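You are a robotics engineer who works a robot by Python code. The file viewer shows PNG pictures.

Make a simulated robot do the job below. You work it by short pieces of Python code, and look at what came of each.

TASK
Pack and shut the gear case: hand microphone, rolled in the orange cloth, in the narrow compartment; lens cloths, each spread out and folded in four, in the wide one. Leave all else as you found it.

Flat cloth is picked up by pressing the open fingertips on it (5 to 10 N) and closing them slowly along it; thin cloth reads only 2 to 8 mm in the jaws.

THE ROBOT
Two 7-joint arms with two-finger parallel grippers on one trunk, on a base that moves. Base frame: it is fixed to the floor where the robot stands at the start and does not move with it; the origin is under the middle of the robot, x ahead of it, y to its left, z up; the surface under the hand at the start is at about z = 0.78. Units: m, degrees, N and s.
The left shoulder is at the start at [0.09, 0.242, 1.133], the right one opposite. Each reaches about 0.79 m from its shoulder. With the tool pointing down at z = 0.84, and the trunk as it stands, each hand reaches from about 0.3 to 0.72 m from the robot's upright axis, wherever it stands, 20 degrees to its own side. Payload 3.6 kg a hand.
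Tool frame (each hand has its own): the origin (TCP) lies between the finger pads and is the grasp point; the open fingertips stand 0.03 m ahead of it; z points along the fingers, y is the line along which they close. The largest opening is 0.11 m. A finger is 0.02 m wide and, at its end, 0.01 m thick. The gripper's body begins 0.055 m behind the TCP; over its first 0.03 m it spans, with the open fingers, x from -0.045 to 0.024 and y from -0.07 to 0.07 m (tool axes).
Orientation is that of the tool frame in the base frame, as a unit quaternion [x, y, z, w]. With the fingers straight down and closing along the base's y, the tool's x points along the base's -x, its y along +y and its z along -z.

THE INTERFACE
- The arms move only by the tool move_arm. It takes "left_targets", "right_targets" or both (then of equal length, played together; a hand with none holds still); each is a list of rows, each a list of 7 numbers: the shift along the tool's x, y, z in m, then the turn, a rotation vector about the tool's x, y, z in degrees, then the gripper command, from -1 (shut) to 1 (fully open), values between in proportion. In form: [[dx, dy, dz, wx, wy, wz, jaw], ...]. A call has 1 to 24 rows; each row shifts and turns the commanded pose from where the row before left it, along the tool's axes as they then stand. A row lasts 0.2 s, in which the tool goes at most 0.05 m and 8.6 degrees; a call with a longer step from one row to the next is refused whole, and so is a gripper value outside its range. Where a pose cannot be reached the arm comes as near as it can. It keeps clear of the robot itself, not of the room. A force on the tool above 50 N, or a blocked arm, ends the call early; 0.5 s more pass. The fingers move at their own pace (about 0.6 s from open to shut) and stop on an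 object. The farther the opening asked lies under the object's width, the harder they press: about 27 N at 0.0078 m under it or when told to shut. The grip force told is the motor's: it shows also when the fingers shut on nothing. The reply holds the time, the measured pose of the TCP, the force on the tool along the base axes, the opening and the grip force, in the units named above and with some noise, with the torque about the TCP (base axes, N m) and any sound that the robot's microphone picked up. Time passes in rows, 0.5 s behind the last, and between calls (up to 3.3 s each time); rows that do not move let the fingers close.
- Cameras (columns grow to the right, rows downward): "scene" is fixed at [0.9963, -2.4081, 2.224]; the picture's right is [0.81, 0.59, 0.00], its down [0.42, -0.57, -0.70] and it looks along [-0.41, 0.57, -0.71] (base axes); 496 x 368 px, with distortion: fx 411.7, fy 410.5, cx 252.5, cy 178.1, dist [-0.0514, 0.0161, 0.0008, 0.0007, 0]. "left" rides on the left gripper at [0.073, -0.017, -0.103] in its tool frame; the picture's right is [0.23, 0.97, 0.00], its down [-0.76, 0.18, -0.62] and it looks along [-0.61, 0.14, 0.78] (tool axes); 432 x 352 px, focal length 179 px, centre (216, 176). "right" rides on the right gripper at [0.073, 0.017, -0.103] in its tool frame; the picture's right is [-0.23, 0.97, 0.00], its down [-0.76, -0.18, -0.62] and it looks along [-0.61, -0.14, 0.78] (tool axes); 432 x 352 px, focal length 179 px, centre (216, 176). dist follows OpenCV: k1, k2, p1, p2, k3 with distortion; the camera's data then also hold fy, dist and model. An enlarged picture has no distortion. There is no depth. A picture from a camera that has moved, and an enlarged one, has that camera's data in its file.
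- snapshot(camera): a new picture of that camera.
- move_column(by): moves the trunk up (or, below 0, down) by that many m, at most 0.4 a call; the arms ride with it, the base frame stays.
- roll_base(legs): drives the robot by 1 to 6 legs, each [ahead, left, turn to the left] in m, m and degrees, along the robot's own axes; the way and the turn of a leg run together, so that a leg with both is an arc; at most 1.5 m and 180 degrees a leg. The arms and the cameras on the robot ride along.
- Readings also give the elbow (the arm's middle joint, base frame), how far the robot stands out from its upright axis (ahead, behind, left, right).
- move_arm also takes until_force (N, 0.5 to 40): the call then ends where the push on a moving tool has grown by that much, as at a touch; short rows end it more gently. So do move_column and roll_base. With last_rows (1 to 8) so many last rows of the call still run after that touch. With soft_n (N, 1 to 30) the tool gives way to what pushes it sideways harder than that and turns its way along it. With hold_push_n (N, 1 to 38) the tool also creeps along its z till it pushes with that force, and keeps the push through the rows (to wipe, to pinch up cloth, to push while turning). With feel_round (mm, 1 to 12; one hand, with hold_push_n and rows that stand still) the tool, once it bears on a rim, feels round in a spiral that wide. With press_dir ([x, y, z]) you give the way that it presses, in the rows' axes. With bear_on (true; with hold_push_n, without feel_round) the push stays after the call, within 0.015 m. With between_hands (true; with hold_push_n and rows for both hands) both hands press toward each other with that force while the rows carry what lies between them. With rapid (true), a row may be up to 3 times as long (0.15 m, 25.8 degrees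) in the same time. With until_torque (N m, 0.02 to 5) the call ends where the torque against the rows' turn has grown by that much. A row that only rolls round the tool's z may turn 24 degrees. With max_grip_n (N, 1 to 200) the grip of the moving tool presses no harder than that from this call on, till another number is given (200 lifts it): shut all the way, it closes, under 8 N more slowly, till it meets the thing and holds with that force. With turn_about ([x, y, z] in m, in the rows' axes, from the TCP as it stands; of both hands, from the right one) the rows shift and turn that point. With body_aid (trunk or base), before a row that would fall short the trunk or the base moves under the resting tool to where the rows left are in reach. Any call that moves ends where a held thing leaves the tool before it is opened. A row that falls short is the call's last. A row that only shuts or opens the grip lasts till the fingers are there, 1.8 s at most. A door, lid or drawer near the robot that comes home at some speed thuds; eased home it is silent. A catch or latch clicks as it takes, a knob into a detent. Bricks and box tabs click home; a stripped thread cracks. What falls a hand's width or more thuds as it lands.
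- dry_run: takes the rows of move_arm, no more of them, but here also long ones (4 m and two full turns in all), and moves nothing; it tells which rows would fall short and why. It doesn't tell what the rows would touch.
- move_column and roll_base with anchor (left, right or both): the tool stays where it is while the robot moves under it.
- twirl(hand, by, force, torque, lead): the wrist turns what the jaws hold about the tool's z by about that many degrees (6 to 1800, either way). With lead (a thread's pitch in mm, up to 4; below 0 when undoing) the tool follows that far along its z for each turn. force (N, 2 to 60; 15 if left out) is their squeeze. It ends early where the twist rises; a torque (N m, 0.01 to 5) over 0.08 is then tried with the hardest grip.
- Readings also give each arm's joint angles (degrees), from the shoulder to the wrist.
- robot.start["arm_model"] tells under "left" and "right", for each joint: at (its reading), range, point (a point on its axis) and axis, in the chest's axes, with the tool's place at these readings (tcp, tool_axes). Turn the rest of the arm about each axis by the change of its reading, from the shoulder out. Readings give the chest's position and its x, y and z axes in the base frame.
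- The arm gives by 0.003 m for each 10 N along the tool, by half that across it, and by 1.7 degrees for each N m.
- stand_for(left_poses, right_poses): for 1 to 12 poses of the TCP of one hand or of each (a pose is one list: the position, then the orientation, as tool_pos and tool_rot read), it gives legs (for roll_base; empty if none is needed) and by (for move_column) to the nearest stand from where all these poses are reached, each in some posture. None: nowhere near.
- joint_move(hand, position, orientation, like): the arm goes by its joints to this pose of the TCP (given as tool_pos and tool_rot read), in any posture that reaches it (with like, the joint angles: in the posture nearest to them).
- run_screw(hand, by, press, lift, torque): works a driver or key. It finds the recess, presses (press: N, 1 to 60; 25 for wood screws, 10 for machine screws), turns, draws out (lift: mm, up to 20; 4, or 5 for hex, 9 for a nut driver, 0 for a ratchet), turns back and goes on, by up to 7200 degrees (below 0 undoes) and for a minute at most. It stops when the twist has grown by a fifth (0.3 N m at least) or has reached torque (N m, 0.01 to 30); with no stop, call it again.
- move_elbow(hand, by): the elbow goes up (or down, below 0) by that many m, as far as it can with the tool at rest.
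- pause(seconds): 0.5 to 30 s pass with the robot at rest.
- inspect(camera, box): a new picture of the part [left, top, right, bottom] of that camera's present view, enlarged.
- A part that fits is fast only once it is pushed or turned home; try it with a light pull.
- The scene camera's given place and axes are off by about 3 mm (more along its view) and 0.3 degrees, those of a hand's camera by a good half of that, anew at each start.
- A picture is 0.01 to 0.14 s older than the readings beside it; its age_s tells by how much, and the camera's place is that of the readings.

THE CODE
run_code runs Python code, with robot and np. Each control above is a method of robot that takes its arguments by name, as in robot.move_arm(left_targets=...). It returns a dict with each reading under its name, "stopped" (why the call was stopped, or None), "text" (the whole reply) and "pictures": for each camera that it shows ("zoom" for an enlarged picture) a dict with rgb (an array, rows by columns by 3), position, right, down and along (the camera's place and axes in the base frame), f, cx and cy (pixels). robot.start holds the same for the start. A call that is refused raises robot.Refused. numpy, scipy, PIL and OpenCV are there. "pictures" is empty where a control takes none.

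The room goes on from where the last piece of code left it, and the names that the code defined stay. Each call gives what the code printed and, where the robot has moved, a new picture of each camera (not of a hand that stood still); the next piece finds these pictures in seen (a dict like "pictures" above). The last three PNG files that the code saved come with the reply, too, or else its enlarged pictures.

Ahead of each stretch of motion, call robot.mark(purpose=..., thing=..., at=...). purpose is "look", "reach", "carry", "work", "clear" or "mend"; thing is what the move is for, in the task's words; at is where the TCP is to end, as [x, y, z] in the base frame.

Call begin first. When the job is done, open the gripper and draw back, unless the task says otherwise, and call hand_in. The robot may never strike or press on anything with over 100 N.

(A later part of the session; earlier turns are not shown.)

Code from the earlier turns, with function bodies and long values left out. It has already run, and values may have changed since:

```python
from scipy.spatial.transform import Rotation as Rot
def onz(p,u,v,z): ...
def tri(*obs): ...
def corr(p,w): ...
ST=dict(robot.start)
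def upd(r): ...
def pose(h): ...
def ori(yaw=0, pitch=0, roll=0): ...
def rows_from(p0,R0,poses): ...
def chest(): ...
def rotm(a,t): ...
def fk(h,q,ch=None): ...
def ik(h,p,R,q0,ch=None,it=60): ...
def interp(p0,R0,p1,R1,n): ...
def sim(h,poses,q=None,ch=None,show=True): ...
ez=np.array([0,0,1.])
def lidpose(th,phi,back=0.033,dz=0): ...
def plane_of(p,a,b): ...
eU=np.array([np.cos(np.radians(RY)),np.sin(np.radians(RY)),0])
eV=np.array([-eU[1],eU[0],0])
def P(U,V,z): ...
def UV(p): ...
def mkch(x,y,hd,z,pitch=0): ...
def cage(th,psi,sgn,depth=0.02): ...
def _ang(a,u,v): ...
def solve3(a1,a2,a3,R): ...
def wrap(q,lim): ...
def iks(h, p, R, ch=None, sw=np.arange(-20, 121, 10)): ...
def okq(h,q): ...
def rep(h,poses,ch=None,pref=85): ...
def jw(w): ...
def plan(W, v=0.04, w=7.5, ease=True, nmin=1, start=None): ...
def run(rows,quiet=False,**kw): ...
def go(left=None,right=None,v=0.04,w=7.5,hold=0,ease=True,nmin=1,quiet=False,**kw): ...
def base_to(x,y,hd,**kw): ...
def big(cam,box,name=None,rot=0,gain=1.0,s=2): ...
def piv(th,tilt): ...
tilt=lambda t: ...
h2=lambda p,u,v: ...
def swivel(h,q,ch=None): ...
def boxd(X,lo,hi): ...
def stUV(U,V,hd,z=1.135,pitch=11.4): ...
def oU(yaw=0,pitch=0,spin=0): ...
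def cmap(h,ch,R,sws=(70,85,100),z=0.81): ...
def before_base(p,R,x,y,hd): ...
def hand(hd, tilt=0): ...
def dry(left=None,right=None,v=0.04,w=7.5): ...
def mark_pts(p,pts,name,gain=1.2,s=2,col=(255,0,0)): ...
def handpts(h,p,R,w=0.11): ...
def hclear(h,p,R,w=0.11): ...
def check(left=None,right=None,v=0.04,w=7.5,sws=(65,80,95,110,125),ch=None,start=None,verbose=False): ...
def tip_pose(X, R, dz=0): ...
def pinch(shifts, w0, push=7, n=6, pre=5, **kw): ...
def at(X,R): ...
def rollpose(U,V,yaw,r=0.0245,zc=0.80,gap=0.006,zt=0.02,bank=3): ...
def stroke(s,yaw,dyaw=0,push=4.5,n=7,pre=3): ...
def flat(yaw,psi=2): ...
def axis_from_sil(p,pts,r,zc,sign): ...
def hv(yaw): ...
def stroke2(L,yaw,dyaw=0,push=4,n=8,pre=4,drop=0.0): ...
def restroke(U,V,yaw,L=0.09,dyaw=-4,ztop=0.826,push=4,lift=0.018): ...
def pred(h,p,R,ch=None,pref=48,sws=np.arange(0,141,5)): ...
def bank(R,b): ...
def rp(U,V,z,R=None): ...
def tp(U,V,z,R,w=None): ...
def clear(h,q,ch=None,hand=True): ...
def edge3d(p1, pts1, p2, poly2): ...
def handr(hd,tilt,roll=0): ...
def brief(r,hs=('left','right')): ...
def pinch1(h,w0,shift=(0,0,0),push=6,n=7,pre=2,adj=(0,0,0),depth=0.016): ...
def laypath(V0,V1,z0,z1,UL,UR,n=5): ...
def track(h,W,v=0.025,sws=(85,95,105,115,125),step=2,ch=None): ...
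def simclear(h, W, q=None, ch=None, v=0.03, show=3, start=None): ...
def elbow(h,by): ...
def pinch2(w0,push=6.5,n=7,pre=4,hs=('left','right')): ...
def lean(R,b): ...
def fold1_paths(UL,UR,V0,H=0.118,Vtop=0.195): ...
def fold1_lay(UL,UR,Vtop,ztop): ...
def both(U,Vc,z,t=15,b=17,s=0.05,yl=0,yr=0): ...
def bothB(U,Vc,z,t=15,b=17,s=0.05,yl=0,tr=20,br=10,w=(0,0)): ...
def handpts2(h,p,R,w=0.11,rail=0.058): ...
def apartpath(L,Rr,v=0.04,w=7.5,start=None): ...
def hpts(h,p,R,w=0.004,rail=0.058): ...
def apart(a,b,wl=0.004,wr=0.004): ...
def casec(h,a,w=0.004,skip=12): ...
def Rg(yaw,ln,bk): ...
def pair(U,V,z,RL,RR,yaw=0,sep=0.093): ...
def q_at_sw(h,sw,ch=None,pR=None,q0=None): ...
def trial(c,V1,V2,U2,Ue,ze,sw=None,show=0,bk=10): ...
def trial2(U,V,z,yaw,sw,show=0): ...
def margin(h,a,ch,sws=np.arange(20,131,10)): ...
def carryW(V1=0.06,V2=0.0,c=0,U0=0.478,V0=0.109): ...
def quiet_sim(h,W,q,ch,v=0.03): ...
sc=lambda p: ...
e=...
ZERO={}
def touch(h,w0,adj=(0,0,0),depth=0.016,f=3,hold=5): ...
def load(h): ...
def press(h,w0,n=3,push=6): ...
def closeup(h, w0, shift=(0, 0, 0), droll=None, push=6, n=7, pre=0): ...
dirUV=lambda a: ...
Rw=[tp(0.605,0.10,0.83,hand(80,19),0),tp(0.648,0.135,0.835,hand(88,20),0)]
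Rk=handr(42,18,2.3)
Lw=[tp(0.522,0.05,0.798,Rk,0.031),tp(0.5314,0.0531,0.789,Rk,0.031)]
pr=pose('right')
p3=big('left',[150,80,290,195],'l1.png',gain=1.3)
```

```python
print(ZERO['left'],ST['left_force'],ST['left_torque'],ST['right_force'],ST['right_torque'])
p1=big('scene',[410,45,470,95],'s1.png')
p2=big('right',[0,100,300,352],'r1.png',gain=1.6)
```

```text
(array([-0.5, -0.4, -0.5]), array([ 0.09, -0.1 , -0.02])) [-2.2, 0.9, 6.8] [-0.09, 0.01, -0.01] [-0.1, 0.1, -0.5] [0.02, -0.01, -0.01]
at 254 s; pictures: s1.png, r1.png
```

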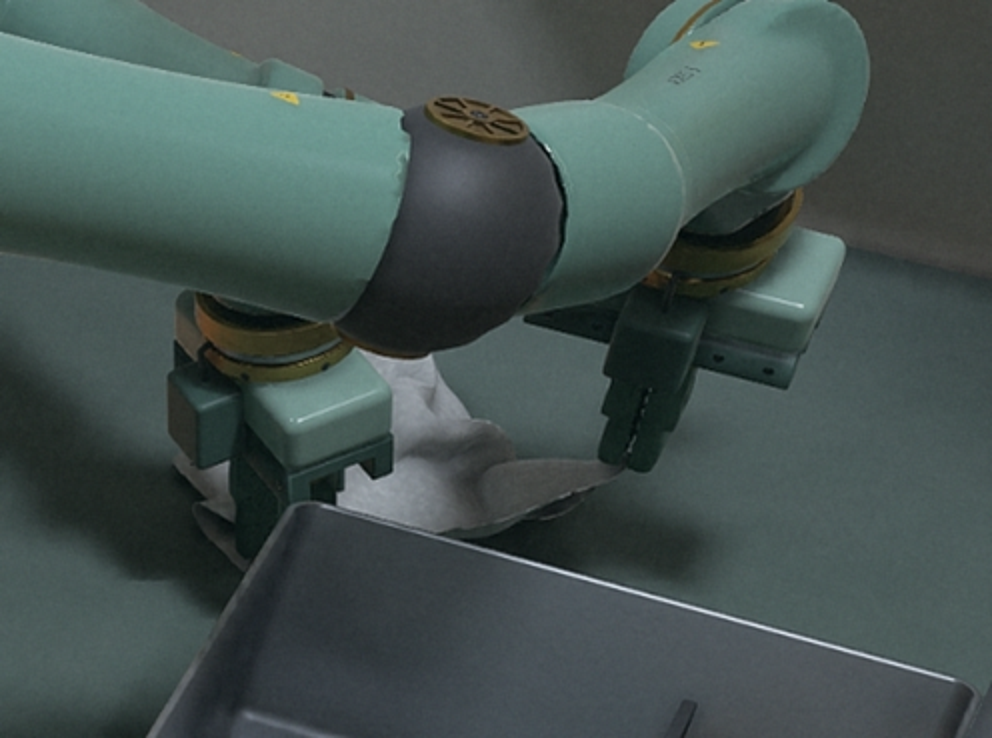

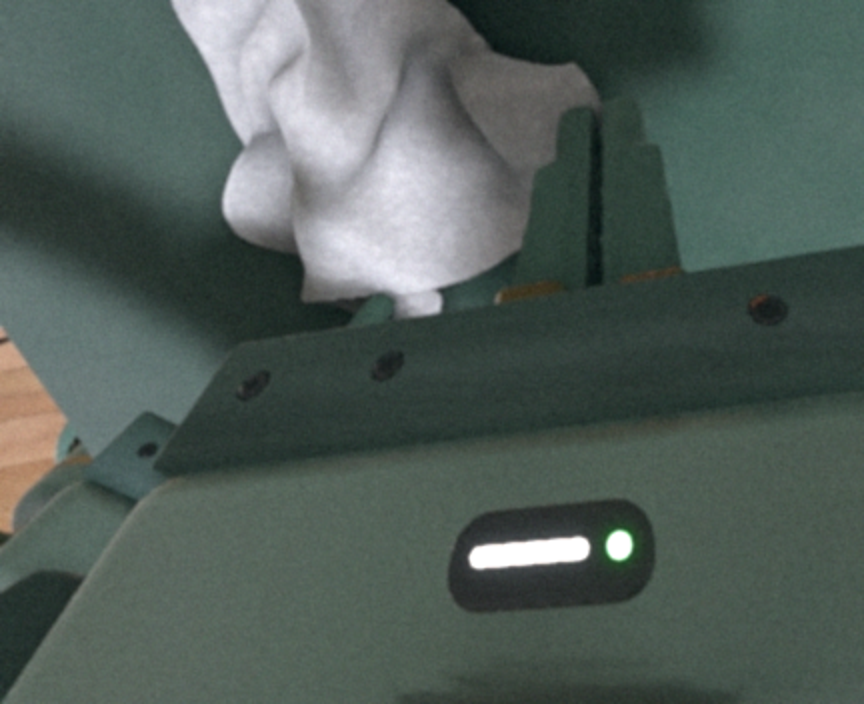

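```python
def closeup2(h,w0,inner,yaw=0,roll=0,move=(0,0,0),keep=0.8,push=6,n=7,pre=2,rollend=0):
    # inner: -1 = the tool's -y finger stays put, +1 = the +y finger; roll>0 raises the -y finger
    p,R=pose(h);tip0=p+R.apply([0,0,0.03]);yv=R.apply([0,1,0]);yv[2]=0;yv/=np.linalg.norm(yv)
    fin=tip0+inner*yv*(w0/2+0.004);Q=Rot.from_euler('z',yaw,degrees=True);tip1=fin+Q.apply(tip0-fin)+np.array(move);yv=Q.apply(yv);ax=np.cross(ez,yv)
    Rr=lambda r:Rot.from_rotvec(ax*np.radians(r))*Q*R
    PO=[]
    for k in range(pre):
        a=(k+1)/pre;Rk=Rot.from_rotvec(ax*np.radians(roll*a))*Rot.from_euler('z',yaw*a,degrees=True)*R;PO.append((at(tip0+(tip1-tip0)*a,Rk),Rk,jw(w0)))
    for k in range(n):
        a=(k+1)/n;Rk=Rr(roll+rollend*a*a);PO.append((at(tip1+inner*yv*w0/2*keep*a,Rk),Rk,jw(w0*(1-a)) if k<n-1 else -1))
    rows=rows_from(p,R,PO)+[[0,0,0,0,0,0,-1]]*2
    return run({h:rows},hold_push_n=push,press_dir=[float(x) for x in R.inv().apply([0,0,-1])])
r=closeup2('left',0.031,-1,yaw=7,roll=-0.7)
print(np.round(pose('left')[1].apply([0,1,0])@np.c_[eU,eV,ez],3))
p3=big('left',[150,80,290,195],'l1.png',gain=1.3)
```

```text
left tip [0.5246 0.0618 0.7809] F [2.5, -0.9, 5.7] w 0.002 g 26.9 q [  67   -4  -74   81   79 -126  -47] elb [0.26 0.19 0.96] clr 0.111
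[ 0.752 -0.659 -0.021]
at 257 s; pictures: scene, left, l1.png
```

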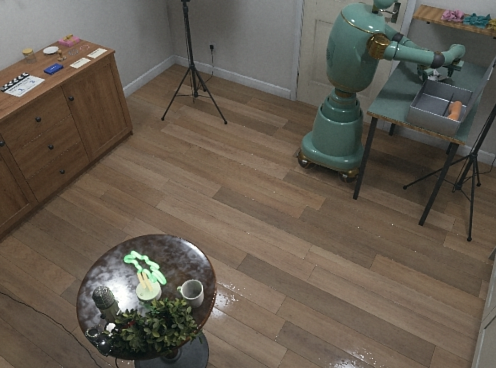

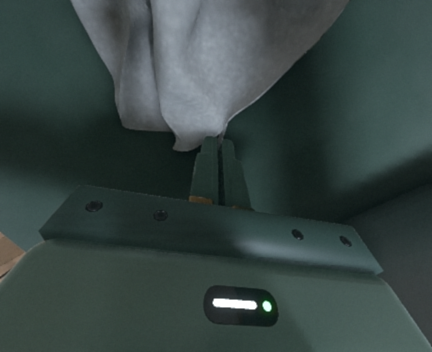

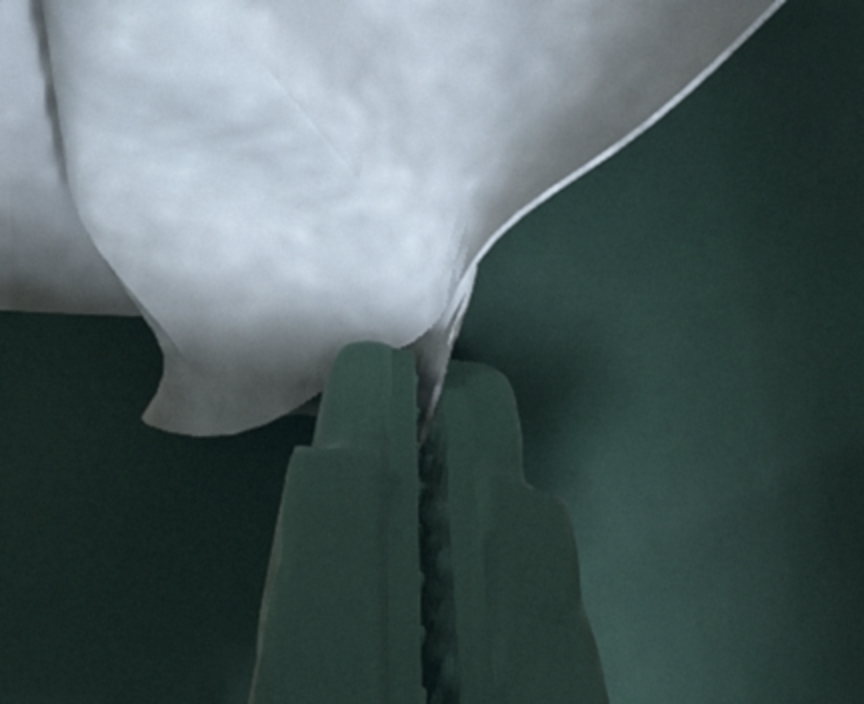

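```python
Lw=[tp(0.505,0.05,0.81,hand(50,19),0),tp(0.44,0.075,0.875,hand(54,22),0),tp(0.39,0.14,0.97,hand(58,26),0),tp(0.372,0.235,1.045,hand(62,26),0)]
Rw=[tp(0.642,0.13,0.845,hand(88,21),0),tp(0.625,0.135,0.885,hand(89,24),0),tp(0.605,0.165,0.97,hand(90,29),0),tp(0.597,0.235,1.045,hand(91,33),0)]
check(Lw,Rw,v=0.03);qL=simclear('left',Lw,show=2);qR=simclear('right',Rw,show=4)
La,Ra=laypath(0.252,0.008,1.028,0.786,0.372,0.597)
simclear('left',[tp(0.372,0.252,1.028,hand(62,24),0)]+La,q=qL,start={'left':Lw[-1][:2]},show=2)
```

```text
left 14 rows; arm {65: np.float64(0.156), 80: np.float64(0.102), 95: np.float64(0.035), 110: np.float64(-0.007), 125: np.float64(0.0)} hand shelf/case/lid/table/wall [0.055 0.027 9.    0.083 0.22 ] noIK []
right 14 rows; arm {65: np.float64(0.175), 80: np.float64(0.175), 95: np.float64(0.175), 110: np.float64(0.175), 125: np.float64(0.175)} hand shelf/case/lid/table/wall [0.059 0.108 9.    0.127 0.251] noIK []
hands apart 0.036
   0 [0.51 0.05 0.82] err0.000 sw80 clr109 [  67   -3  -74   84   81 -130  -42] [0.26 0.19 0.96]
   2 [0.47 0.05 0.86] err0.000 sw91 clr62 [  75    2  -80   98   97 -138  -22] [0.26 0.23 1.  ]
   4 [0.43 0.07 0.9 ] err0.000 sw105 clr2 [  87    8  -86  111  110 -138   -9] [0.26 0.27 1.05]
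   6 [0.41 0.09 0.95] err0.000 sw113 clr-2 [  97   13  -88  119  120 -138   -2] [0.25 0.29 1.11]
   8 [0.39 0.12 0.99] err0.000 sw118 clr32 [ 105   20  -87  125  128 -138   -1] [0.23 0.32 1.15]
   10 [0.37 0.16 1.03] err0.000 sw119 clr66 [ 111   27  -85  126  133 -138   -5] [0.19 0.34 1.18]
   12 [0.37 0.21 1.06] err0.000 sw115 clr72 [ 115   36  -83  125  136 -138  -13] [0.15 0.36 1.2 ]
   13 [0.37 0.22 1.07] err0.000 sw114 clr68 [ 116   37  -83  123  137 -138  -15] [0.14 0.37 1.2 ]
left min clearance -7 mm max err 0.000 end swivel 114
   0 [0.64 0.12 0.87] err0.000 sw101 clr197 [  95   21  -95   71 -111   71  -26] [ 0.57 -0.23  1.1 ]
   4 [0.61 0.14 0.98] err0.000 sw102 clr199 [ 103   23  -90   80 -109   75  -21] [ 0.58 -0.23  1.14]
   8 [0.6  0.21 1.06] err0.000 sw106 clr179 [ 110   11  -86   64 -105   78  -27] [ 0.55 -0.18  1.18]
   9 [0.6  0.22 1.07] err0.000 sw107 clr175 [ 110    8  -85   60 -104   79  -29] [ 0.55 -0.16  1.18]
right min clearance 175 mm max err 0.000 end swivel 107
   0 [0.37 0.24 1.06] err0.000 sw108 clr62 [ 112   40  -81  123  135 -138  -18] [0.13 0.38 1.18]
   2 [0.37 0.21 1.02] err0.000 sw108 clr56 [ 107   36  -83  124  131 -134  -14] [0.15 0.37 1.16]
   4 [0.37 0.16 0.98] err0.000 sw110 clr31 [ 102   30  -85  125  127 -131   -8] [0.18 0.35 1.14]
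   6 [0.37 0.12 0.93] err0.000 sw109 clr12 [  96   24  -87  123  122 -127   -4] [0.21 0.33 1.11]
   8 [0.37 0.08 0.89] err0.000 sw106 clr10 [  89   18  -89  120  116 -124   -1] [0.23 0.31 1.07]
   10 [0.37 0.04 0.85] err0.000 sw103 clr29 [  82   13  -90  116  109 -121    0] [0.24 0.28 1.03]
   12 [0.37 0.01 0.82] err0.000 sw99 clr55 [  76    9  -91  112  103 -119   -1] [0.24 0.26 0.99]
left min clearance 10 mm max err 0.000 end swivel 99
at 257 s; pictures: none, as the robot has not moved
```

```python
for a in [((0.435,0.08,0.83,46,8),(0.375,0.14,0.875,46,8),(0.365,0.19,0.96,50,16)),((0.43,0.09,0.825,40,8),(0.37,0.16,0.86,40,10),(0.365,0.2,0.96,45,20)),((0.43,0.09,0.825,46,4),(0.365,0.15,0.86,50,2),(0.36,0.2,0.96,55,12))]:
    Lw=[tp(0.503,0.052,0.803,hand(49,16),0)]+[tp(U,V,z,hand(h_,t_),0) for U,V,z,h_,t_ in a]+[tp(0.372,0.235,1.045,hand(60,25),0)]
    qL=simclear('left',Lw,show=2)
```

```text
0 [0.51 0.05 0.82] err0.000 sw80 clr108 [  67   -3  -74   84   82 -129  -43] [0.26 0.19 0.96]
   2 [0.47 0.06 0.85] err0.000 sw81 clr89 [  68    4  -73   98   98 -138  -33] [0.24 0.23 0.97]
   4 [0.42 0.09 0.87] err0.000 sw85 clr58 [  72   14  -73  110  109 -138  -29] [0.22 0.28 0.98]
   6 [0.38 0.12 0.89] err0.000 sw87 clr34 [  75   25  -73  120  116 -138  -27] [0.19 0.32 1.01]
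   8 [0.36 0.15 0.93] err0.000 sw91 clr24 [  82   31  -73  125  122 -138  -25] [0.17 0.35 1.05]
   10 [0.36 0.18 0.98] err0.000 sw97 clr30 [  93   35  -74  128  129 -138  -23] [0.16 0.37 1.1 ]
   12 [0.36 0.21 1.03] err0.000 sw105 clr63 [ 105   37  -77  126  134 -138  -19] [0.15 0.37 1.15]
   14 [0.37 0.22 1.07] err0.000 sw112 clr66 [ 114   38  -81  123  137 -138  -18] [0.14 0.37 1.19]
left min clearance 23 mm max err 0.000 end swivel 112
   0 [0.51 0.05 0.82] err0.000 sw80 clr108 [  67   -3  -74   84   82 -130  -43] [0.26 0.19 0.96]
   2 [0.46 0.06 0.84] err0.000 sw80 clr94 [  67    5  -72   99   97 -138  -36] [0.24 0.23 0.96]
   4 [0.42 0.1  0.86] err0.000 sw82 clr67 [  69   16  -71  111  106 -138  -38] [0.2  0.28 0.97]
   6 [0.37 0.14 0.88] err0.000 sw82 clr47 [  70   28  -70  122  111 -138  -37] [0.16 0.33 0.99]
   8 [0.36 0.17 0.91] err0.000 sw86 clr31 [  77   34  -70  127  115 -138  -35] [0.15 0.35 1.02]
   10 [0.36 0.19 0.98] err0.000 sw94 clr27 [  90   37  -72  131  123 -138  -29] [0.15 0.37 1.09]
   12 [0.36 0.21 1.03] err0.000 sw104 clr61 [ 104   38  -76  128  131 -138  -22] [0.14 0.38 1.15]
   14 [0.37 0.22 1.07] err0.000 sw112 clr66 [ 114   38  -81  123  137 -138  -18] [0.14 0.37 1.19]
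left min clearance 26 mm max err 0.000 end swivel 112
   0 [0.51 0.05 0.82] err0.000 sw80 clr108 [  67   -3  -74   84   82 -130  -43] [0.26 0.19 0.96]
   2 [0.46 0.06 0.84] err0.000 sw79 clr92 [  67    5  -71   97   99 -138  -34] [0.24 0.23 0.96]
   4 [0.42 0.1  0.86] err0.000 sw81 clr62 [  69   16  -70  108  111 -138  -33] [0.21 0.28 0.98]
   6 [0.37 0.14 0.88] err0.000 sw82 clr37 [  71   27  -69  118  118 -138  -29] [0.17 0.33 0.99]
   8 [0.36 0.17 0.92] err0.000 sw85 clr17 [  78   33  -69  123  124 -138  -26] [0.15 0.35 1.03]
   10 [0.36 0.19 0.98] err0.000 sw93 clr22 [  91   37  -72  125  132 -138  -22] [0.15 0.37 1.09]
   12 [0.36 0.21 1.03] err0.000 sw103 clr60 [ 104   38  -76  125  135 -138  -19] [0.14 0.38 1.15]
   14 [0.37 0.22 1.07] err0.000 sw112 clr66 [ 114   38  -81  123  137 -138  -18] [0.14 0.37 1.19]
left min clearance 16 mm max err 0.000 end swivel 112
at 257 s; pictures: none, as the robot has not moved
```

```python
Lw=[tp(0.503,0.052,0.803,hand(49,16),0),tp(0.43,0.09,0.825,hand(40,8),0),tp(0.372,0.155,0.86,hand(40,10),0),tp(0.368,0.195,0.96,hand(45,20),0),tp(0.372,0.235,1.048,hand(60,25),0)]
Rw=[tp(0.642,0.13,0.84,hand(88,21),0),tp(0.62,0.13,0.85,hand(89,22),0),tp(0.59,0.16,0.868,hand(89,24),0),tp(0.589,0.197,0.96,hand(90,29),0),tp(0.595,0.235,1.048,hand(91,33),0)]
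rows,PO=plan({'left':Lw,'right':Rw},0.03)
tipof=lambda k:k[0]+k[1].apply([0,0,0.03])
print('tips apart',np.round([np.linalg.norm(tipof(a)-tipof(b)) for a,b in zip(PO['left'],PO['right'])],3))
m=apartpath(Lw,Rw,v=0.03);s,q2=quiet_sim('left',Lw,None,None);print(s)
ok=float(s.split()[3])>=20 and m>0.015 and dry(Lw,Rw,v=0.03);print(ok)
if ok:
    robot.mark(purpose='work',thing='grey lens cloth (spread out)',at=[float(x) for x in Rw[-1][0]])
    go(Lw,Rw,v=0.03)
p1=big('scene',[390,15,475,85],'s1.png')
p3=big('left',[100,40,432,310],'l1.png',gain=1.3)
p2=big('right',[0,40,332,310],'r1.png',gain=1.3)
```

```text
tips apart [0.158 0.168 0.179 0.191 0.2   0.209 0.216 0.219 0.22  0.221 0.221 0.221 0.222 0.223 0.223]
apart [0.033 0.045 0.058 0.071 0.086 0.103 0.112 0.117 0.121 0.125 0.127 0.126 0.125 0.124 0.123]
left min clearance 28 mm max err 0.000 end swivel 112
True
  left tip [0.3705 0.2346 1.0462] F [1.6, 0.0, 0.1] w 0.0017 g 26.4 q [ 116   38  -82  124  137 -137  -18] elb [0.138 0.37  1.199] clr 0.067
  right tip [0.5939 0.2354 1.0481] F [-1.0, -0.3, -0.3] w 0.0017 g 4.6 q [ 111    8  -85   61 -105   79  -28] elb [ 0.545 -0.165  1.182]
at 261 s; pictures: scene, right, left, s1.png, l1.png, r1.png
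```

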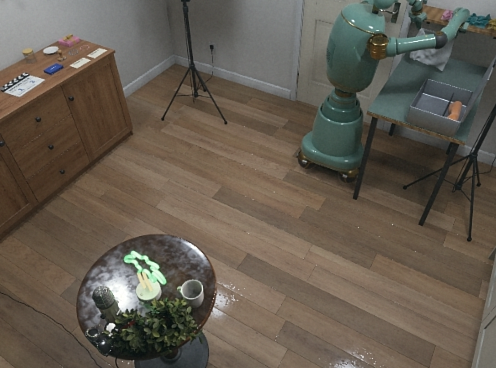

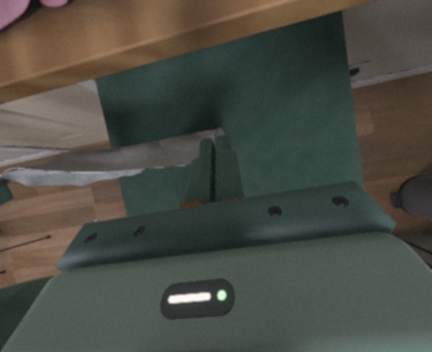

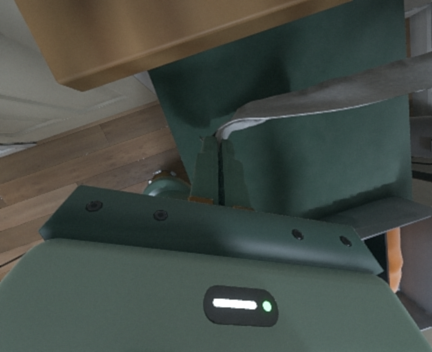

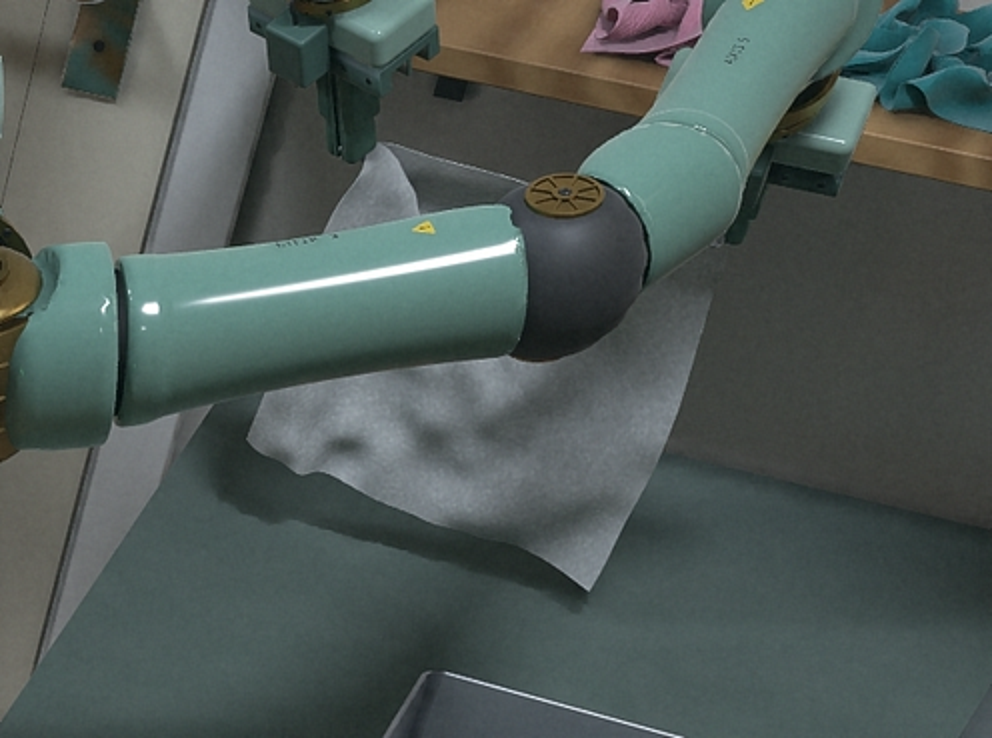

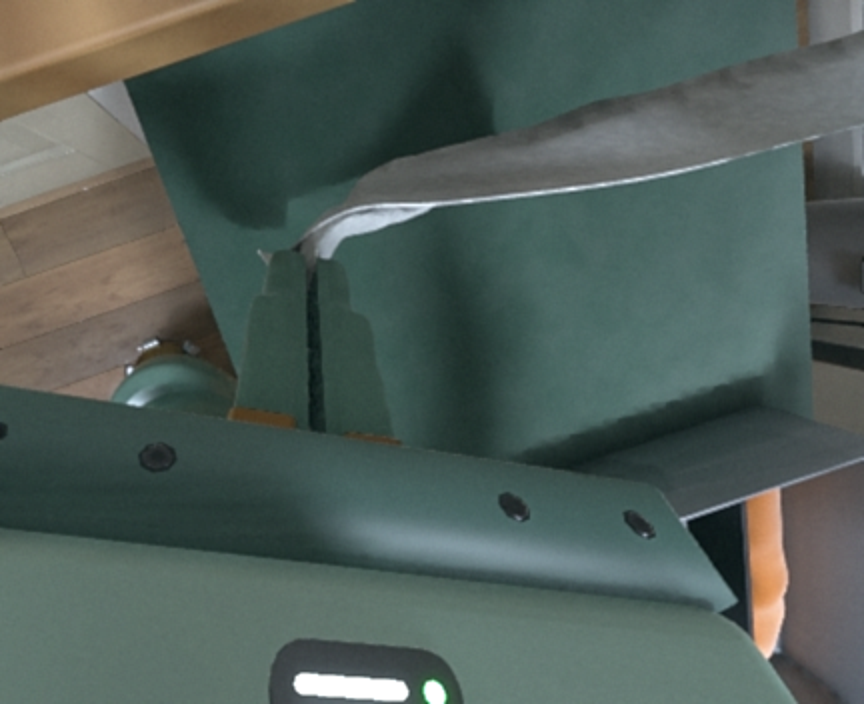

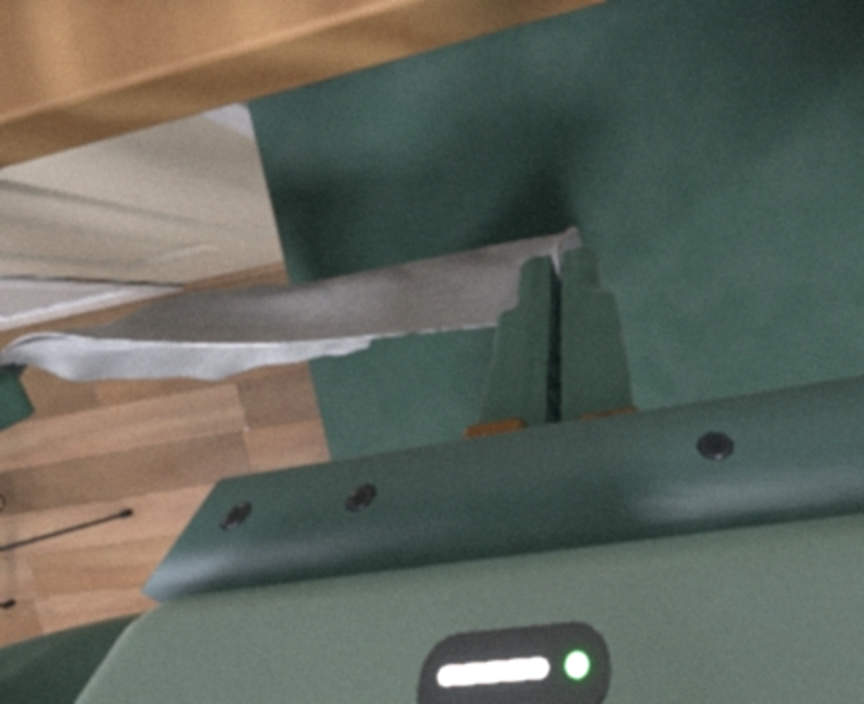

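```python
def laypath2(UL,UR,V0=0.25,V1=0.008,z0=1.026,z1=0.786,yl=(60,70),tl=(25,2),n=5,pw=1.0):
    Lw=[];Rw=[]
    for k in range(0,n+1):
        a=k/n;V=V0+(V1-V0)*a;z=z0+(z1-z0)*a;b=a**pw
        Lw.append(tp(UL,V,z,hand(yl[0]+(yl[1]-yl[0])*a,tl[0]+(tl[1]-tl[0])*b),0));Rw.append(tp(UR,V,z,hand(91+3*a,32*(1-a)+3*a),0))
    return Lw,Rw
for UL,yl,tl,pw in[(0.372,(60,70),(25,2),1),(0.36,(60,70),(25,2),1),(0.36,(55,60),(22,2),0.5),(0.36,(50,50),(24,8),0.7),(0.355,(55,70),(24,2),0.5)]:
    Lw,Rw=laypath2(UL,UL+0.22,yl=yl,tl=tl,pw=pw);print(UL,yl,tl,pw,quiet_sim('left',Lw,None,None)[0])
Lw,Rw=laypath2(0.36,0.58,yl=(55,70),tl=(24,2),pw=0.5);simclear('left',Lw,show=1)
```

```text
0.372 (60, 70) (25, 2) 1 left min clearance 8 mm max err 0.000 end swivel 100
0.36 (60, 70) (25, 2) 1 left min clearance 12 mm max err 0.000 end swivel 101
0.36 (55, 60) (22, 2) 0.5 left min clearance 15 mm max err 0.000 end swivel 99
0.36 (50, 50) (24, 8) 0.7 left min clearance 20 mm max err 0.000 end swivel 100
0.355 (55, 70) (24, 2) 0.5 left min clearance 15 mm max err 0.000 end swivel 101
   0 [0.36 0.24 1.06] err0.000 sw107 clr57 [ 112   41  -80  126  135 -137  -22] [0.13 0.38 1.18]
   1 [0.35 0.24 1.04] err0.000 sw102 clr52 [ 107   43  -77  126  133 -136  -26] [0.12 0.38 1.16]
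   2 [0.35 0.22 1.02] err0.000 sw103 clr57 [ 105   40  -79  126  133 -133  -23] [0.13 0.38 1.15]
   3 [0.36 0.19 1.  ] err0.000 sw104 clr47 [ 103   37  -80  125  132 -131  -21] [0.15 0.37 1.14]
   4 [0.36 0.17 0.98] err0.000 sw105 clr36 [ 101   35  -81  126  130 -129  -17] [0.16 0.37 1.13]
   5 [0.36 0.15 0.96] err0.000 sw105 clr26 [  99   32  -82  126  128 -127  -14] [0.18 0.36 1.12]
   6 [0.36 0.13 0.94] err0.000 sw106 clr18 [  96   29  -84  125  125 -126  -11] [0.19 0.35 1.1 ]
   7 [0.36 0.11 0.92] err0.000 sw105 clr17 [  93   26  -85  125  122 -124   -9] [0.2  0.34 1.09]
   8 [0.36 0.09 0.9 ] err0.000 sw105 clr13 [  91   23  -87  124  119 -123   -6] [0.21 0.33 1.07]
   9 [0.36 0.08 0.89] err0.000 sw105 clr16 [  88   20  -88  122  116 -122   -4] [0.22 0.32 1.06]
   10 [0.36 0.06 0.87] err0.000 sw104 clr21 [  85   17  -89  121  112 -121   -2] [0.23 0.3  1.04]
   11 [0.36 0.04 0.85] err0.000 sw103 clr33 [  82   14  -91  118  109 -119   -1] [0.23 0.29 1.02]
   12 [0.36 0.02 0.83] err0.000 sw102 clr44 [  79   11  -92  116  105 -118    0] [0.24 0.27 1.01]
   13 [0.36 0.01 0.82] err0.000 sw101 clr52 [  77   10  -92  115  104 -118    1] [0.24 0.27 1.  ]
left min clearance 13 mm max err 0.000 end swivel 101
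at 261 s; pictures: none, as the robot has not moved
```

```python
UL,UR=0.372,0.592
Lw,Rw=laypath2(UL,UR,yl=(58,66),tl=(24,2),pw=0.9)
s,q2=quiet_sim('left',Lw[:3],None,None);print(s)
q3,e=q_at_sw('left',80,None,pR=Lw[2][:2],q0=q2);print(np.round(q3),np.round(UV(e),3),np.round(UV(fk('left',q2)[2][3]),3),[round(clear('left',q_at_sw('left',s_,None,pR=Lw[2][:2],q0=q2)[0],hand=False),3) for s_ in(105,100,95,90,85,80)])
simclear('left',Lw[3:],q=q3,start={'left':Lw[2][:2]},show=3)
print(dry(Lw,Rw,v=0.025))
```

```text
left min clearance 22 mm max err 0.000 end swivel 108
Traceback (most recent call last):
  File "code161", line 4, in <module>
    q3,e=q_at_sw('left',80,None,pR=Lw[2][:2],q0=q2);print(np.round(q3),np.round(UV(e),3),np.round(UV(fk('left',q2)[2][3]),3),[round(clear('left',q_at_sw('left',s_,None,pR=Lw[2][:2],q0=q2)[0],hand=False),3) for s_ in(105,100,95,90,85,80)])
         ~~~~~~~^^^^^^^^^^^^^^^^^^^^^^^^^^^^^^^^^^^
  File "code124", line 3, in q_at_sw
    d,res=iks(h,p,R,ch,[sw]);r=min(res,key=lambda r:np.abs(r[1]-q0).sum());return r[1],r[2]
                               ~~~^^^^^^^^^^^^^^^^^^^^^^^^^^^^^^^^^^^^^^^^
ValueError: min() iterable argument is empty
at 261 s; pictures: none, as the robot has not moved
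```

```python
def table_sw(Ws,ch=None,sws=(70,80,85,90,95,100,105,110,115,120)):
    for k in Ws:
        d,res=iks('left',k[0],k[1],ch,sws);a={r[0]:r for r in res if okq('left',r[1])}
        print(np.round(UV(tipof(k)),3),' '.join('%d:%3.0f(%d)'%(s,1000*clear('left',a[s][1],ch,hand=False),a[s][1][5]) for s in a))
for UL_,yl,tl in[(0.372,(58,66),(24,2)),(0.365,(50,50),(24,8)),(0.365,(45,45),(20,8))]:
    Lw,Rw=laypath2(UL_,UL_+0.22,yl=yl,tl=tl,pw=0.7);table_sw(Lw);print(quiet_sim('left',Lw,None,None)[0])
```

```text
[0.372 0.25  1.026] 95: 53(-155) 100: 57(-144) 105: 57(-135) 110: 59(-127) 115: 62(-120) 120: 67(-113)
[0.372 0.202 0.978] 95: 29(-152) 100: 36(-142) 105: 44(-133) 110: 53(-126) 115: 63(-118) 120: 73(-112)
[0.372 0.153 0.93 ] 90: 17(-159) 95: 15(-147) 100: 14(-138) 105: 18(-130) 110: 24(-123) 115: 33(-116) 120: 43(-109)
[0.372 0.105 0.882] 85: 44(-162) 90: 32(-149) 95: 21(-140) 100: 14(-132) 105: 10(-125) 110:  8(-118) 115:  9(-112) 120: 16(-105)
[0.372 0.056 0.834] 80: 95(-158) 85: 79(-148) 90: 63(-139) 95: 46(-132) 100: 30(-125) 105: 16(-119) 110:  5(-113) 115:  1(-106) 120: -1(-101)
[0.372 0.008 0.786] 70:164(-158) 80:130(-142) 85:112(-135) 90: 92(-129) 95: 72(-123) 100: 52(-117) 105: 33(-112) 110: 16(-106) 115:  1(-100) 120: -7(-95)
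left min clearance 10 mm max err 0.000 end swivel 99
[0.365 0.25  1.026] 90: 39(-154) 95: 52(-143) 100: 50(-134) 105: 51(-127) 110: 54(-119) 115: 58(-113) 120: 64(-106)
[0.365 0.202 0.978] 90: 31(-159) 95: 36(-147) 100: 44(-137) 105: 53(-129) 110: 62(-122) 115: 64(-115) 120: 68(-108)
[0.365 0.153 0.93 ] 90: 27(-159) 95: 25(-147) 100: 24(-138) 105: 27(-130) 110: 32(-122) 115: 40(-115) 120: 49(-109)
[0.365 0.105 0.882] 90: 42(-153) 95: 31(-144) 100: 23(-135) 105: 18(-128) 110: 16(-121) 115: 15(-114) 120: 20(-108)
[0.365 0.056 0.834] 85: 92(-155) 90: 73(-145) 95: 56(-138) 100: 39(-131) 105: 23(-124) 110: 11(-118) 115:  5(-111) 120: -0(-105)
[0.365 0.008 0.786] 80:144(-150) 85:123(-143) 90:103(-136) 95: 82(-130) 100: 61(-124) 105: 42(-118) 110: 23(-113) 115:  7(-107) 120: -3(-102)
left min clearance 18 mm max err 0.000 end swivel 99
[0.365 0.25  1.026] 85: 33(-153) 90: 46(-142) 95: 48(-134) 100: 48(-126) 105: 50(-119) 110: 54(-112) 115: 59(-106) 120: 66(-99)
[0.365 0.202 0.978] 85: 27(-161) 90: 29(-148) 95: 37(-139) 100: 47(-131) 105: 56(-123) 110: 59(-116) 115: 62(-109) 120: 66(-103)
[0.365 0.153 0.93 ] 90: 26(-151) 95: 25(-141) 100: 25(-132) 105: 29(-125) 110: 35(-118) 115: 43(-111) 120: 51(-105)
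[0.365 0.105 0.882] 85: 54(-160) 90: 41(-148) 95: 30(-139) 100: 23(-132) 105: 19(-124) 110: 17(-118) 115: 17(-111) 120: 22(-105)
[0.365 0.056 0.834] 80:106(-163) 85: 90(-151) 90: 73(-143) 95: 55(-135) 100: 38(-128) 105: 23(-122) 110: 11(-116) 115:  5(-109) 120:  2(-104)
[0.365 0.008 0.786] 80:143(-148) 85:124(-142) 90:103(-135) 95: 82(-129) 100: 61(-123) 105: 41(-118) 110: 23(-112) 115:  6(-106) 120: -4(-101)
left min clearance 21 mm max err 0.000 end swivel 98
at 261 s; pictures: none, as the robot has not moved
```

```python
def laypath3(UL,UR,V0=0.25,V1=0.008,z0=1.026,z1=0.786):
    Lw=[];Rw=[]
    for k,(y_,t_) in enumerate([(52,22),(45,17),(44,14),(44,12),(52,9),(68,4)]):
        a=k/5;V=V0+(V1-V0)*a;z=z0+(z1-z0)*a
        Lw.append(tp(UL,V,z,hand(y_,t_),0));Rw.append(tp(UR,V,z,hand(91+3*a,32*(1-a)+3*a),0))
    return Lw,Rw
UL,UR=0.366,0.586
Lw,Rw=laypath3(UL,UR)
rel=lambda UL,UR:([tp(UL-0.012,0.006,0.784,hand(70,3),0.018),tp(UL-0.028,0.004,0.784,hand(72,3),0.02)],[tp(UR+0.012,0.007,0.784,hand(94,3),0.018),tp(UR+0.028,0.007,0.784,hand(94,3),0.02)])
Lr,Rr=rel(UL,UR)
Lh=[tp(UL-0.025,0.02,0.81,hand(62,5),0.026),tp(UL-0.012,0.08,0.82,hand(30,10),0.036),tp(UL-0.005,0.125,0.805,hand(0,15),0.038)]
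Rh=[tp(UR+0.025,0.025,0.81,hand(84,4),0.026),tp(UR+0.015,0.08,0.82,hand(42,10),0.036),tp(UR+0.005,0.125,0.805,hand(0,15),0.038)]
(La,Ra),_=fold1_paths(UL-0.005,UR+0.005,0.128);(Lb,Rb),(Lc,Rc_)=fold1_lay(UL-0.005,UR+0.005,0.195,0.906)
qL=simclear('left',Lw,show=0)
qL=simclear('left',Lr+Lh,q=qL,start={'left':Lw[-1][:2]},show=4)
qL=simclear('left',[tp(UL-0.005,0.128,0.78,hand(0,15),0)]+La+Lb+Lc,q=qL,start={'left':Lh[-1][:2]},show=3)
check(Lw+Lr+Lh,Rw+Rr+Rh,v=0.03);print(dry(Lw+Lr,Rw+Rr,v=0.025))
```

```text
left min clearance 21 mm max err 0.000 end swivel 100
   0 [0.35 0.   0.81] err0.000 sw100 clr60 [  75   10  -92  116  103 -121    4] [0.24 0.26 0.99]
   4 [0.34 0.05 0.85] err0.000 sw99 clr51 [  78   17  -89  125  106 -126  -16] [0.22 0.3  1.01]
   8 [0.35 0.1  0.85] err0.000 sw88 clr69 [  69   28  -79  129   96 -126  -58] [0.16 0.33 0.98]
   11 [0.35 0.12 0.83] err0.000 sw80 clr67 [  61   34  -72  129   87 -117  -90] [0.11 0.34 0.96]
left min clearance 41 mm max err 0.000 end swivel 80
   0 [0.35 0.13 0.81] err0.000 sw78 clr77 [  58   34  -72  127   83 -115  -93] [0.1  0.33 0.95]
   3 [0.35 0.16 0.88] err0.000 sw82 clr35 [  69   38  -70  131   98 -122  -88] [0.11 0.36 0.99]
   6 [0.35 0.18 0.93] err0.000 sw87 clr19 [  79   39  -71  133  109 -128  -83] [0.13 0.37 1.04]
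   9 [0.35 0.11 0.87] err0.000 sw94 clr61 [  76   27  -84  132   99 -132  -68] [0.18 0.33 1.01]
   12 [0.35 0.05 0.82] err0.000 sw96 clr89 [  71   15  -92  125   92 -135  -59] [0.21 0.28 0.97]
   13 [0.35 0.03 0.82] err0.000 sw96 clr90 [  70   13  -92  125   92 -134  -59] [0.22 0.27 0.97]
left min clearance 15 mm max err 0.000 end swivel 96
left 27 rows; arm {65: np.float64(0.112), 80: np.float64(0.066), 95: np.float64(0.025), 110: np.float64(0.01), 125: np.float64(-0.012)} hand shelf/case/lid/table/wall [0.017 0.123 0.4   0.092 0.196] noIK []
right 27 rows; arm {65: np.float64(0.147), 80: np.float64(0.147), 95: np.float64(0.132), 110: np.float64(0.132), 125: np.float64(0.132)} hand shelf/case/lid/table/wall [0.053 0.008 0.168 0.093 0.233] noIK []
hands apart 0.067
True
at 262 s; pictures: scene
```

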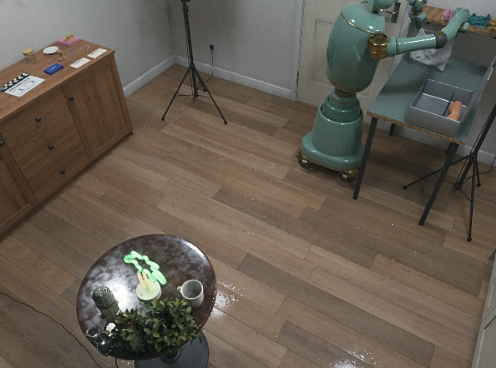

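```python
def laypath3(UL,UR,V0=0.247,V1=0.008,z0=1.024,z1=0.786):
    Lw=[];Rw=[]
    for k,(y_,t_) in enumerate([(54,24),(45,17),(44,14),(44,12),(52,9),(68,4)]):
        a=k/5;V=V0+(V1-V0)*a;z=z0+(z1-z0)*a
        Lw.append(tp(UL,V,z,hand(y_,t_),0));Rw.append(tp(UR,V,z,hand(91+1*a,32*(1-a)-1*a),0))
    return Lw,Rw
Lw,Rw=laypath3(UL,UR)
check(Lw,Rw,v=0.025);s,q2=quiet_sim('left',Lw,None,None);print(s)
if float(s.split()[3])>=19 and dry(Lw,Rw,v=0.025):
    robot.mark(purpose='work',thing='grey lens cloth (spread out)',at=[float(x) for x in Rw[-1][0]])
    go(Lw,Rw,v=0.025)
p1=big('scene',[390,45,465,105],'s1.png')
p3=big('left',[100,0,432,270],'l1.png',gain=1.3)
p2=big('right',[0,0,332,270],'r1.png',gain=1.3)
```

```text
left 16 rows; arm {80: np.float64(0.108), 95: np.float64(0.025), 110: np.float64(0.009), 125: np.float64(-0.011)} hand shelf/case/lid/table/wall [0.021 0.121 0.399 0.093 0.202] noIK []
right 16 rows; arm {65: np.float64(0.148), 80: np.float64(0.148), 95: np.float64(0.148), 110: np.float64(0.148), 125: np.float64(0.148)} hand shelf/case/lid/table/wall [0.056 0.017 9.    0.096 0.235] noIK []
hands apart 0.084
left min clearance 21 mm max err 0.000 end swivel 100
  left tip [0.3666 0.0084 0.7861] F [1.8, 1.4, 2.8] w 0.0017 g 27.1 q [  76    9  -92  113  104 -122    1] elb [0.243 0.257 0.993] clr 0.057
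  right tip [0.5878 0.0082 0.786 ] F [-1.2, 0.5, 0.1] w 0.0017 g 5.2 q [  99   27 -109   89 -116   84  -21] elb [ 0.583 -0.26   1.107]
at 266 s; pictures: scene, right, left, s1.png, l1.png, r1.png
```

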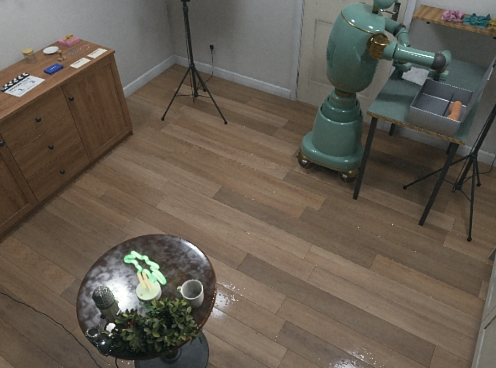

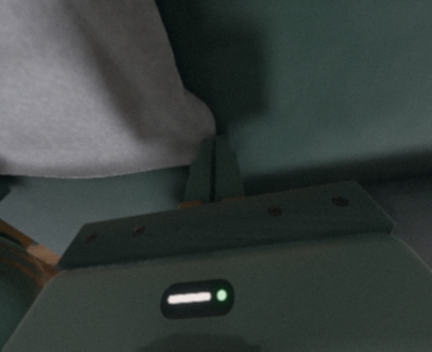

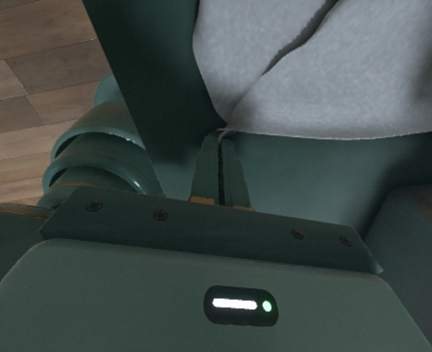

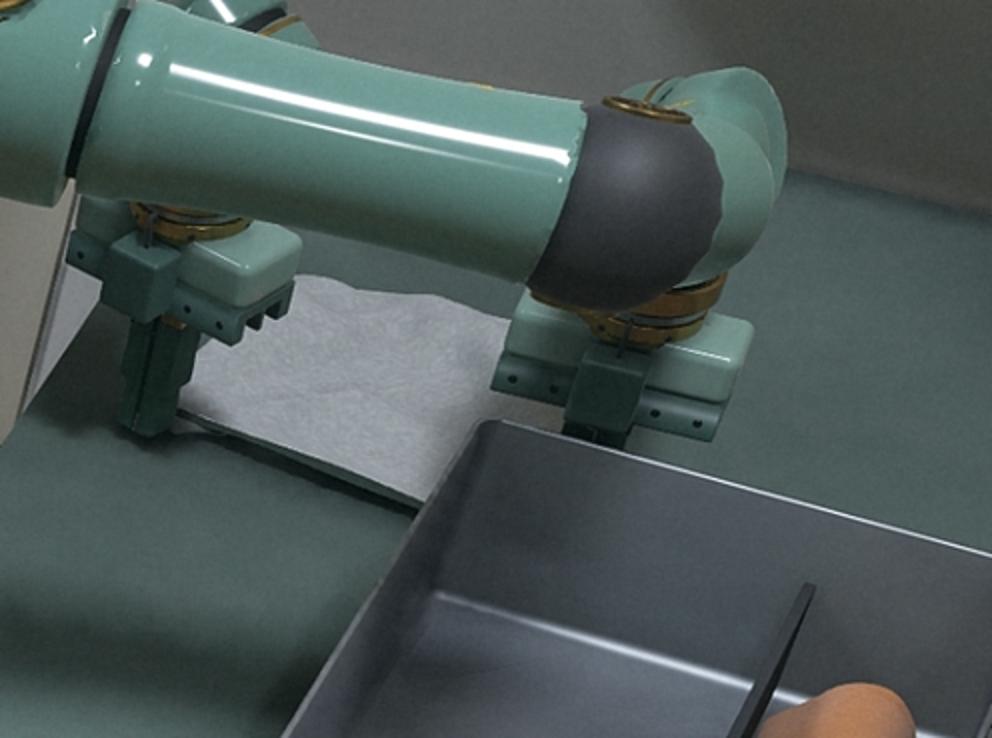

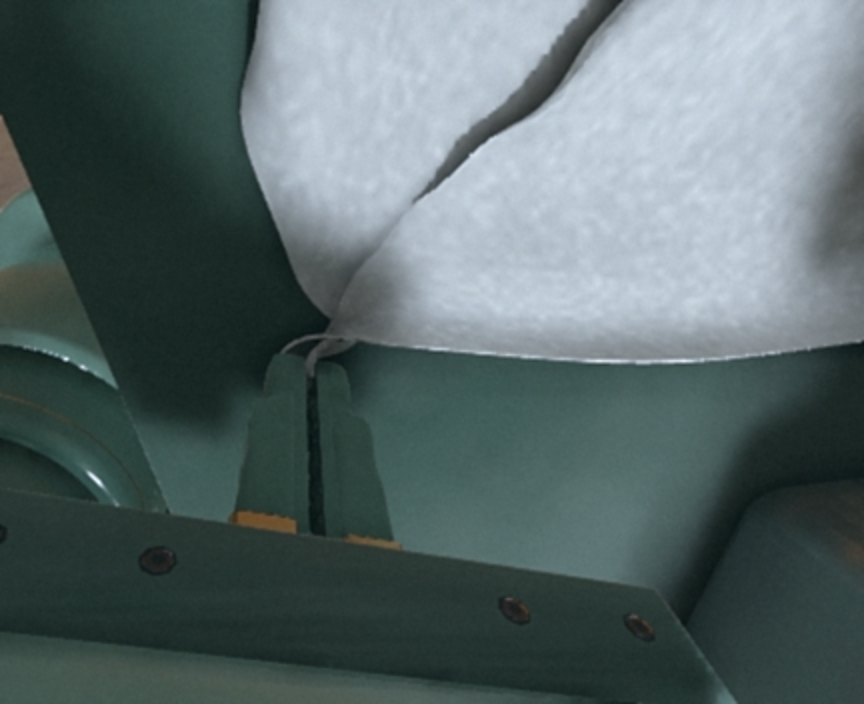

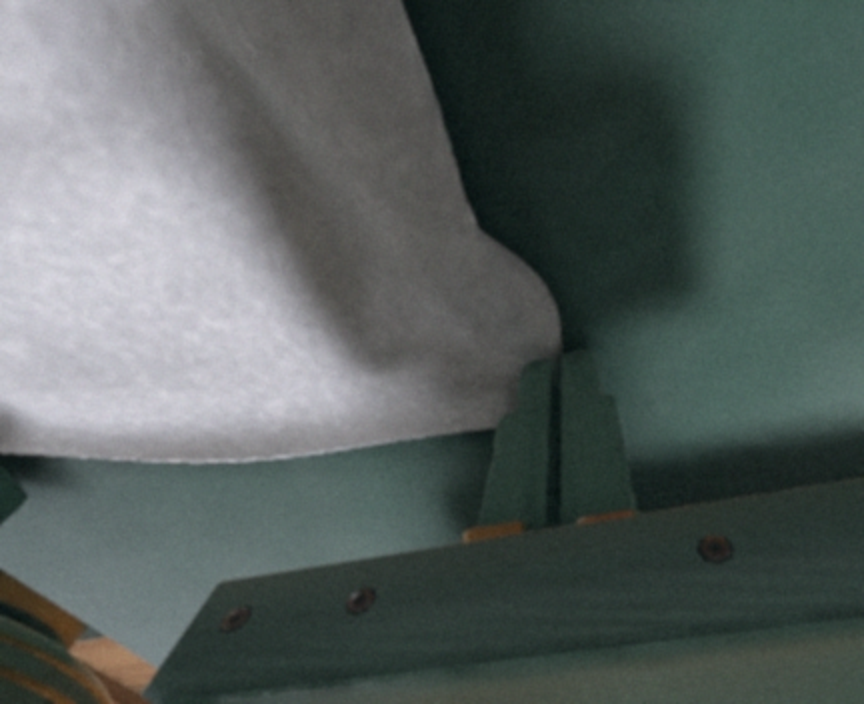

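```python
p3=big('left',[170,90,280,180],'l1.png',gain=1.8)
p1=big('scene',[395,72,415,87],'s1.png',gain=1.6)
print(ST['left_force'],ST['left_torque'])
```

```text
[1.8, 1.4, 2.8] [0.04, 0.04, -0.04]
at 266 s; pictures: l1.png, s1.png
```

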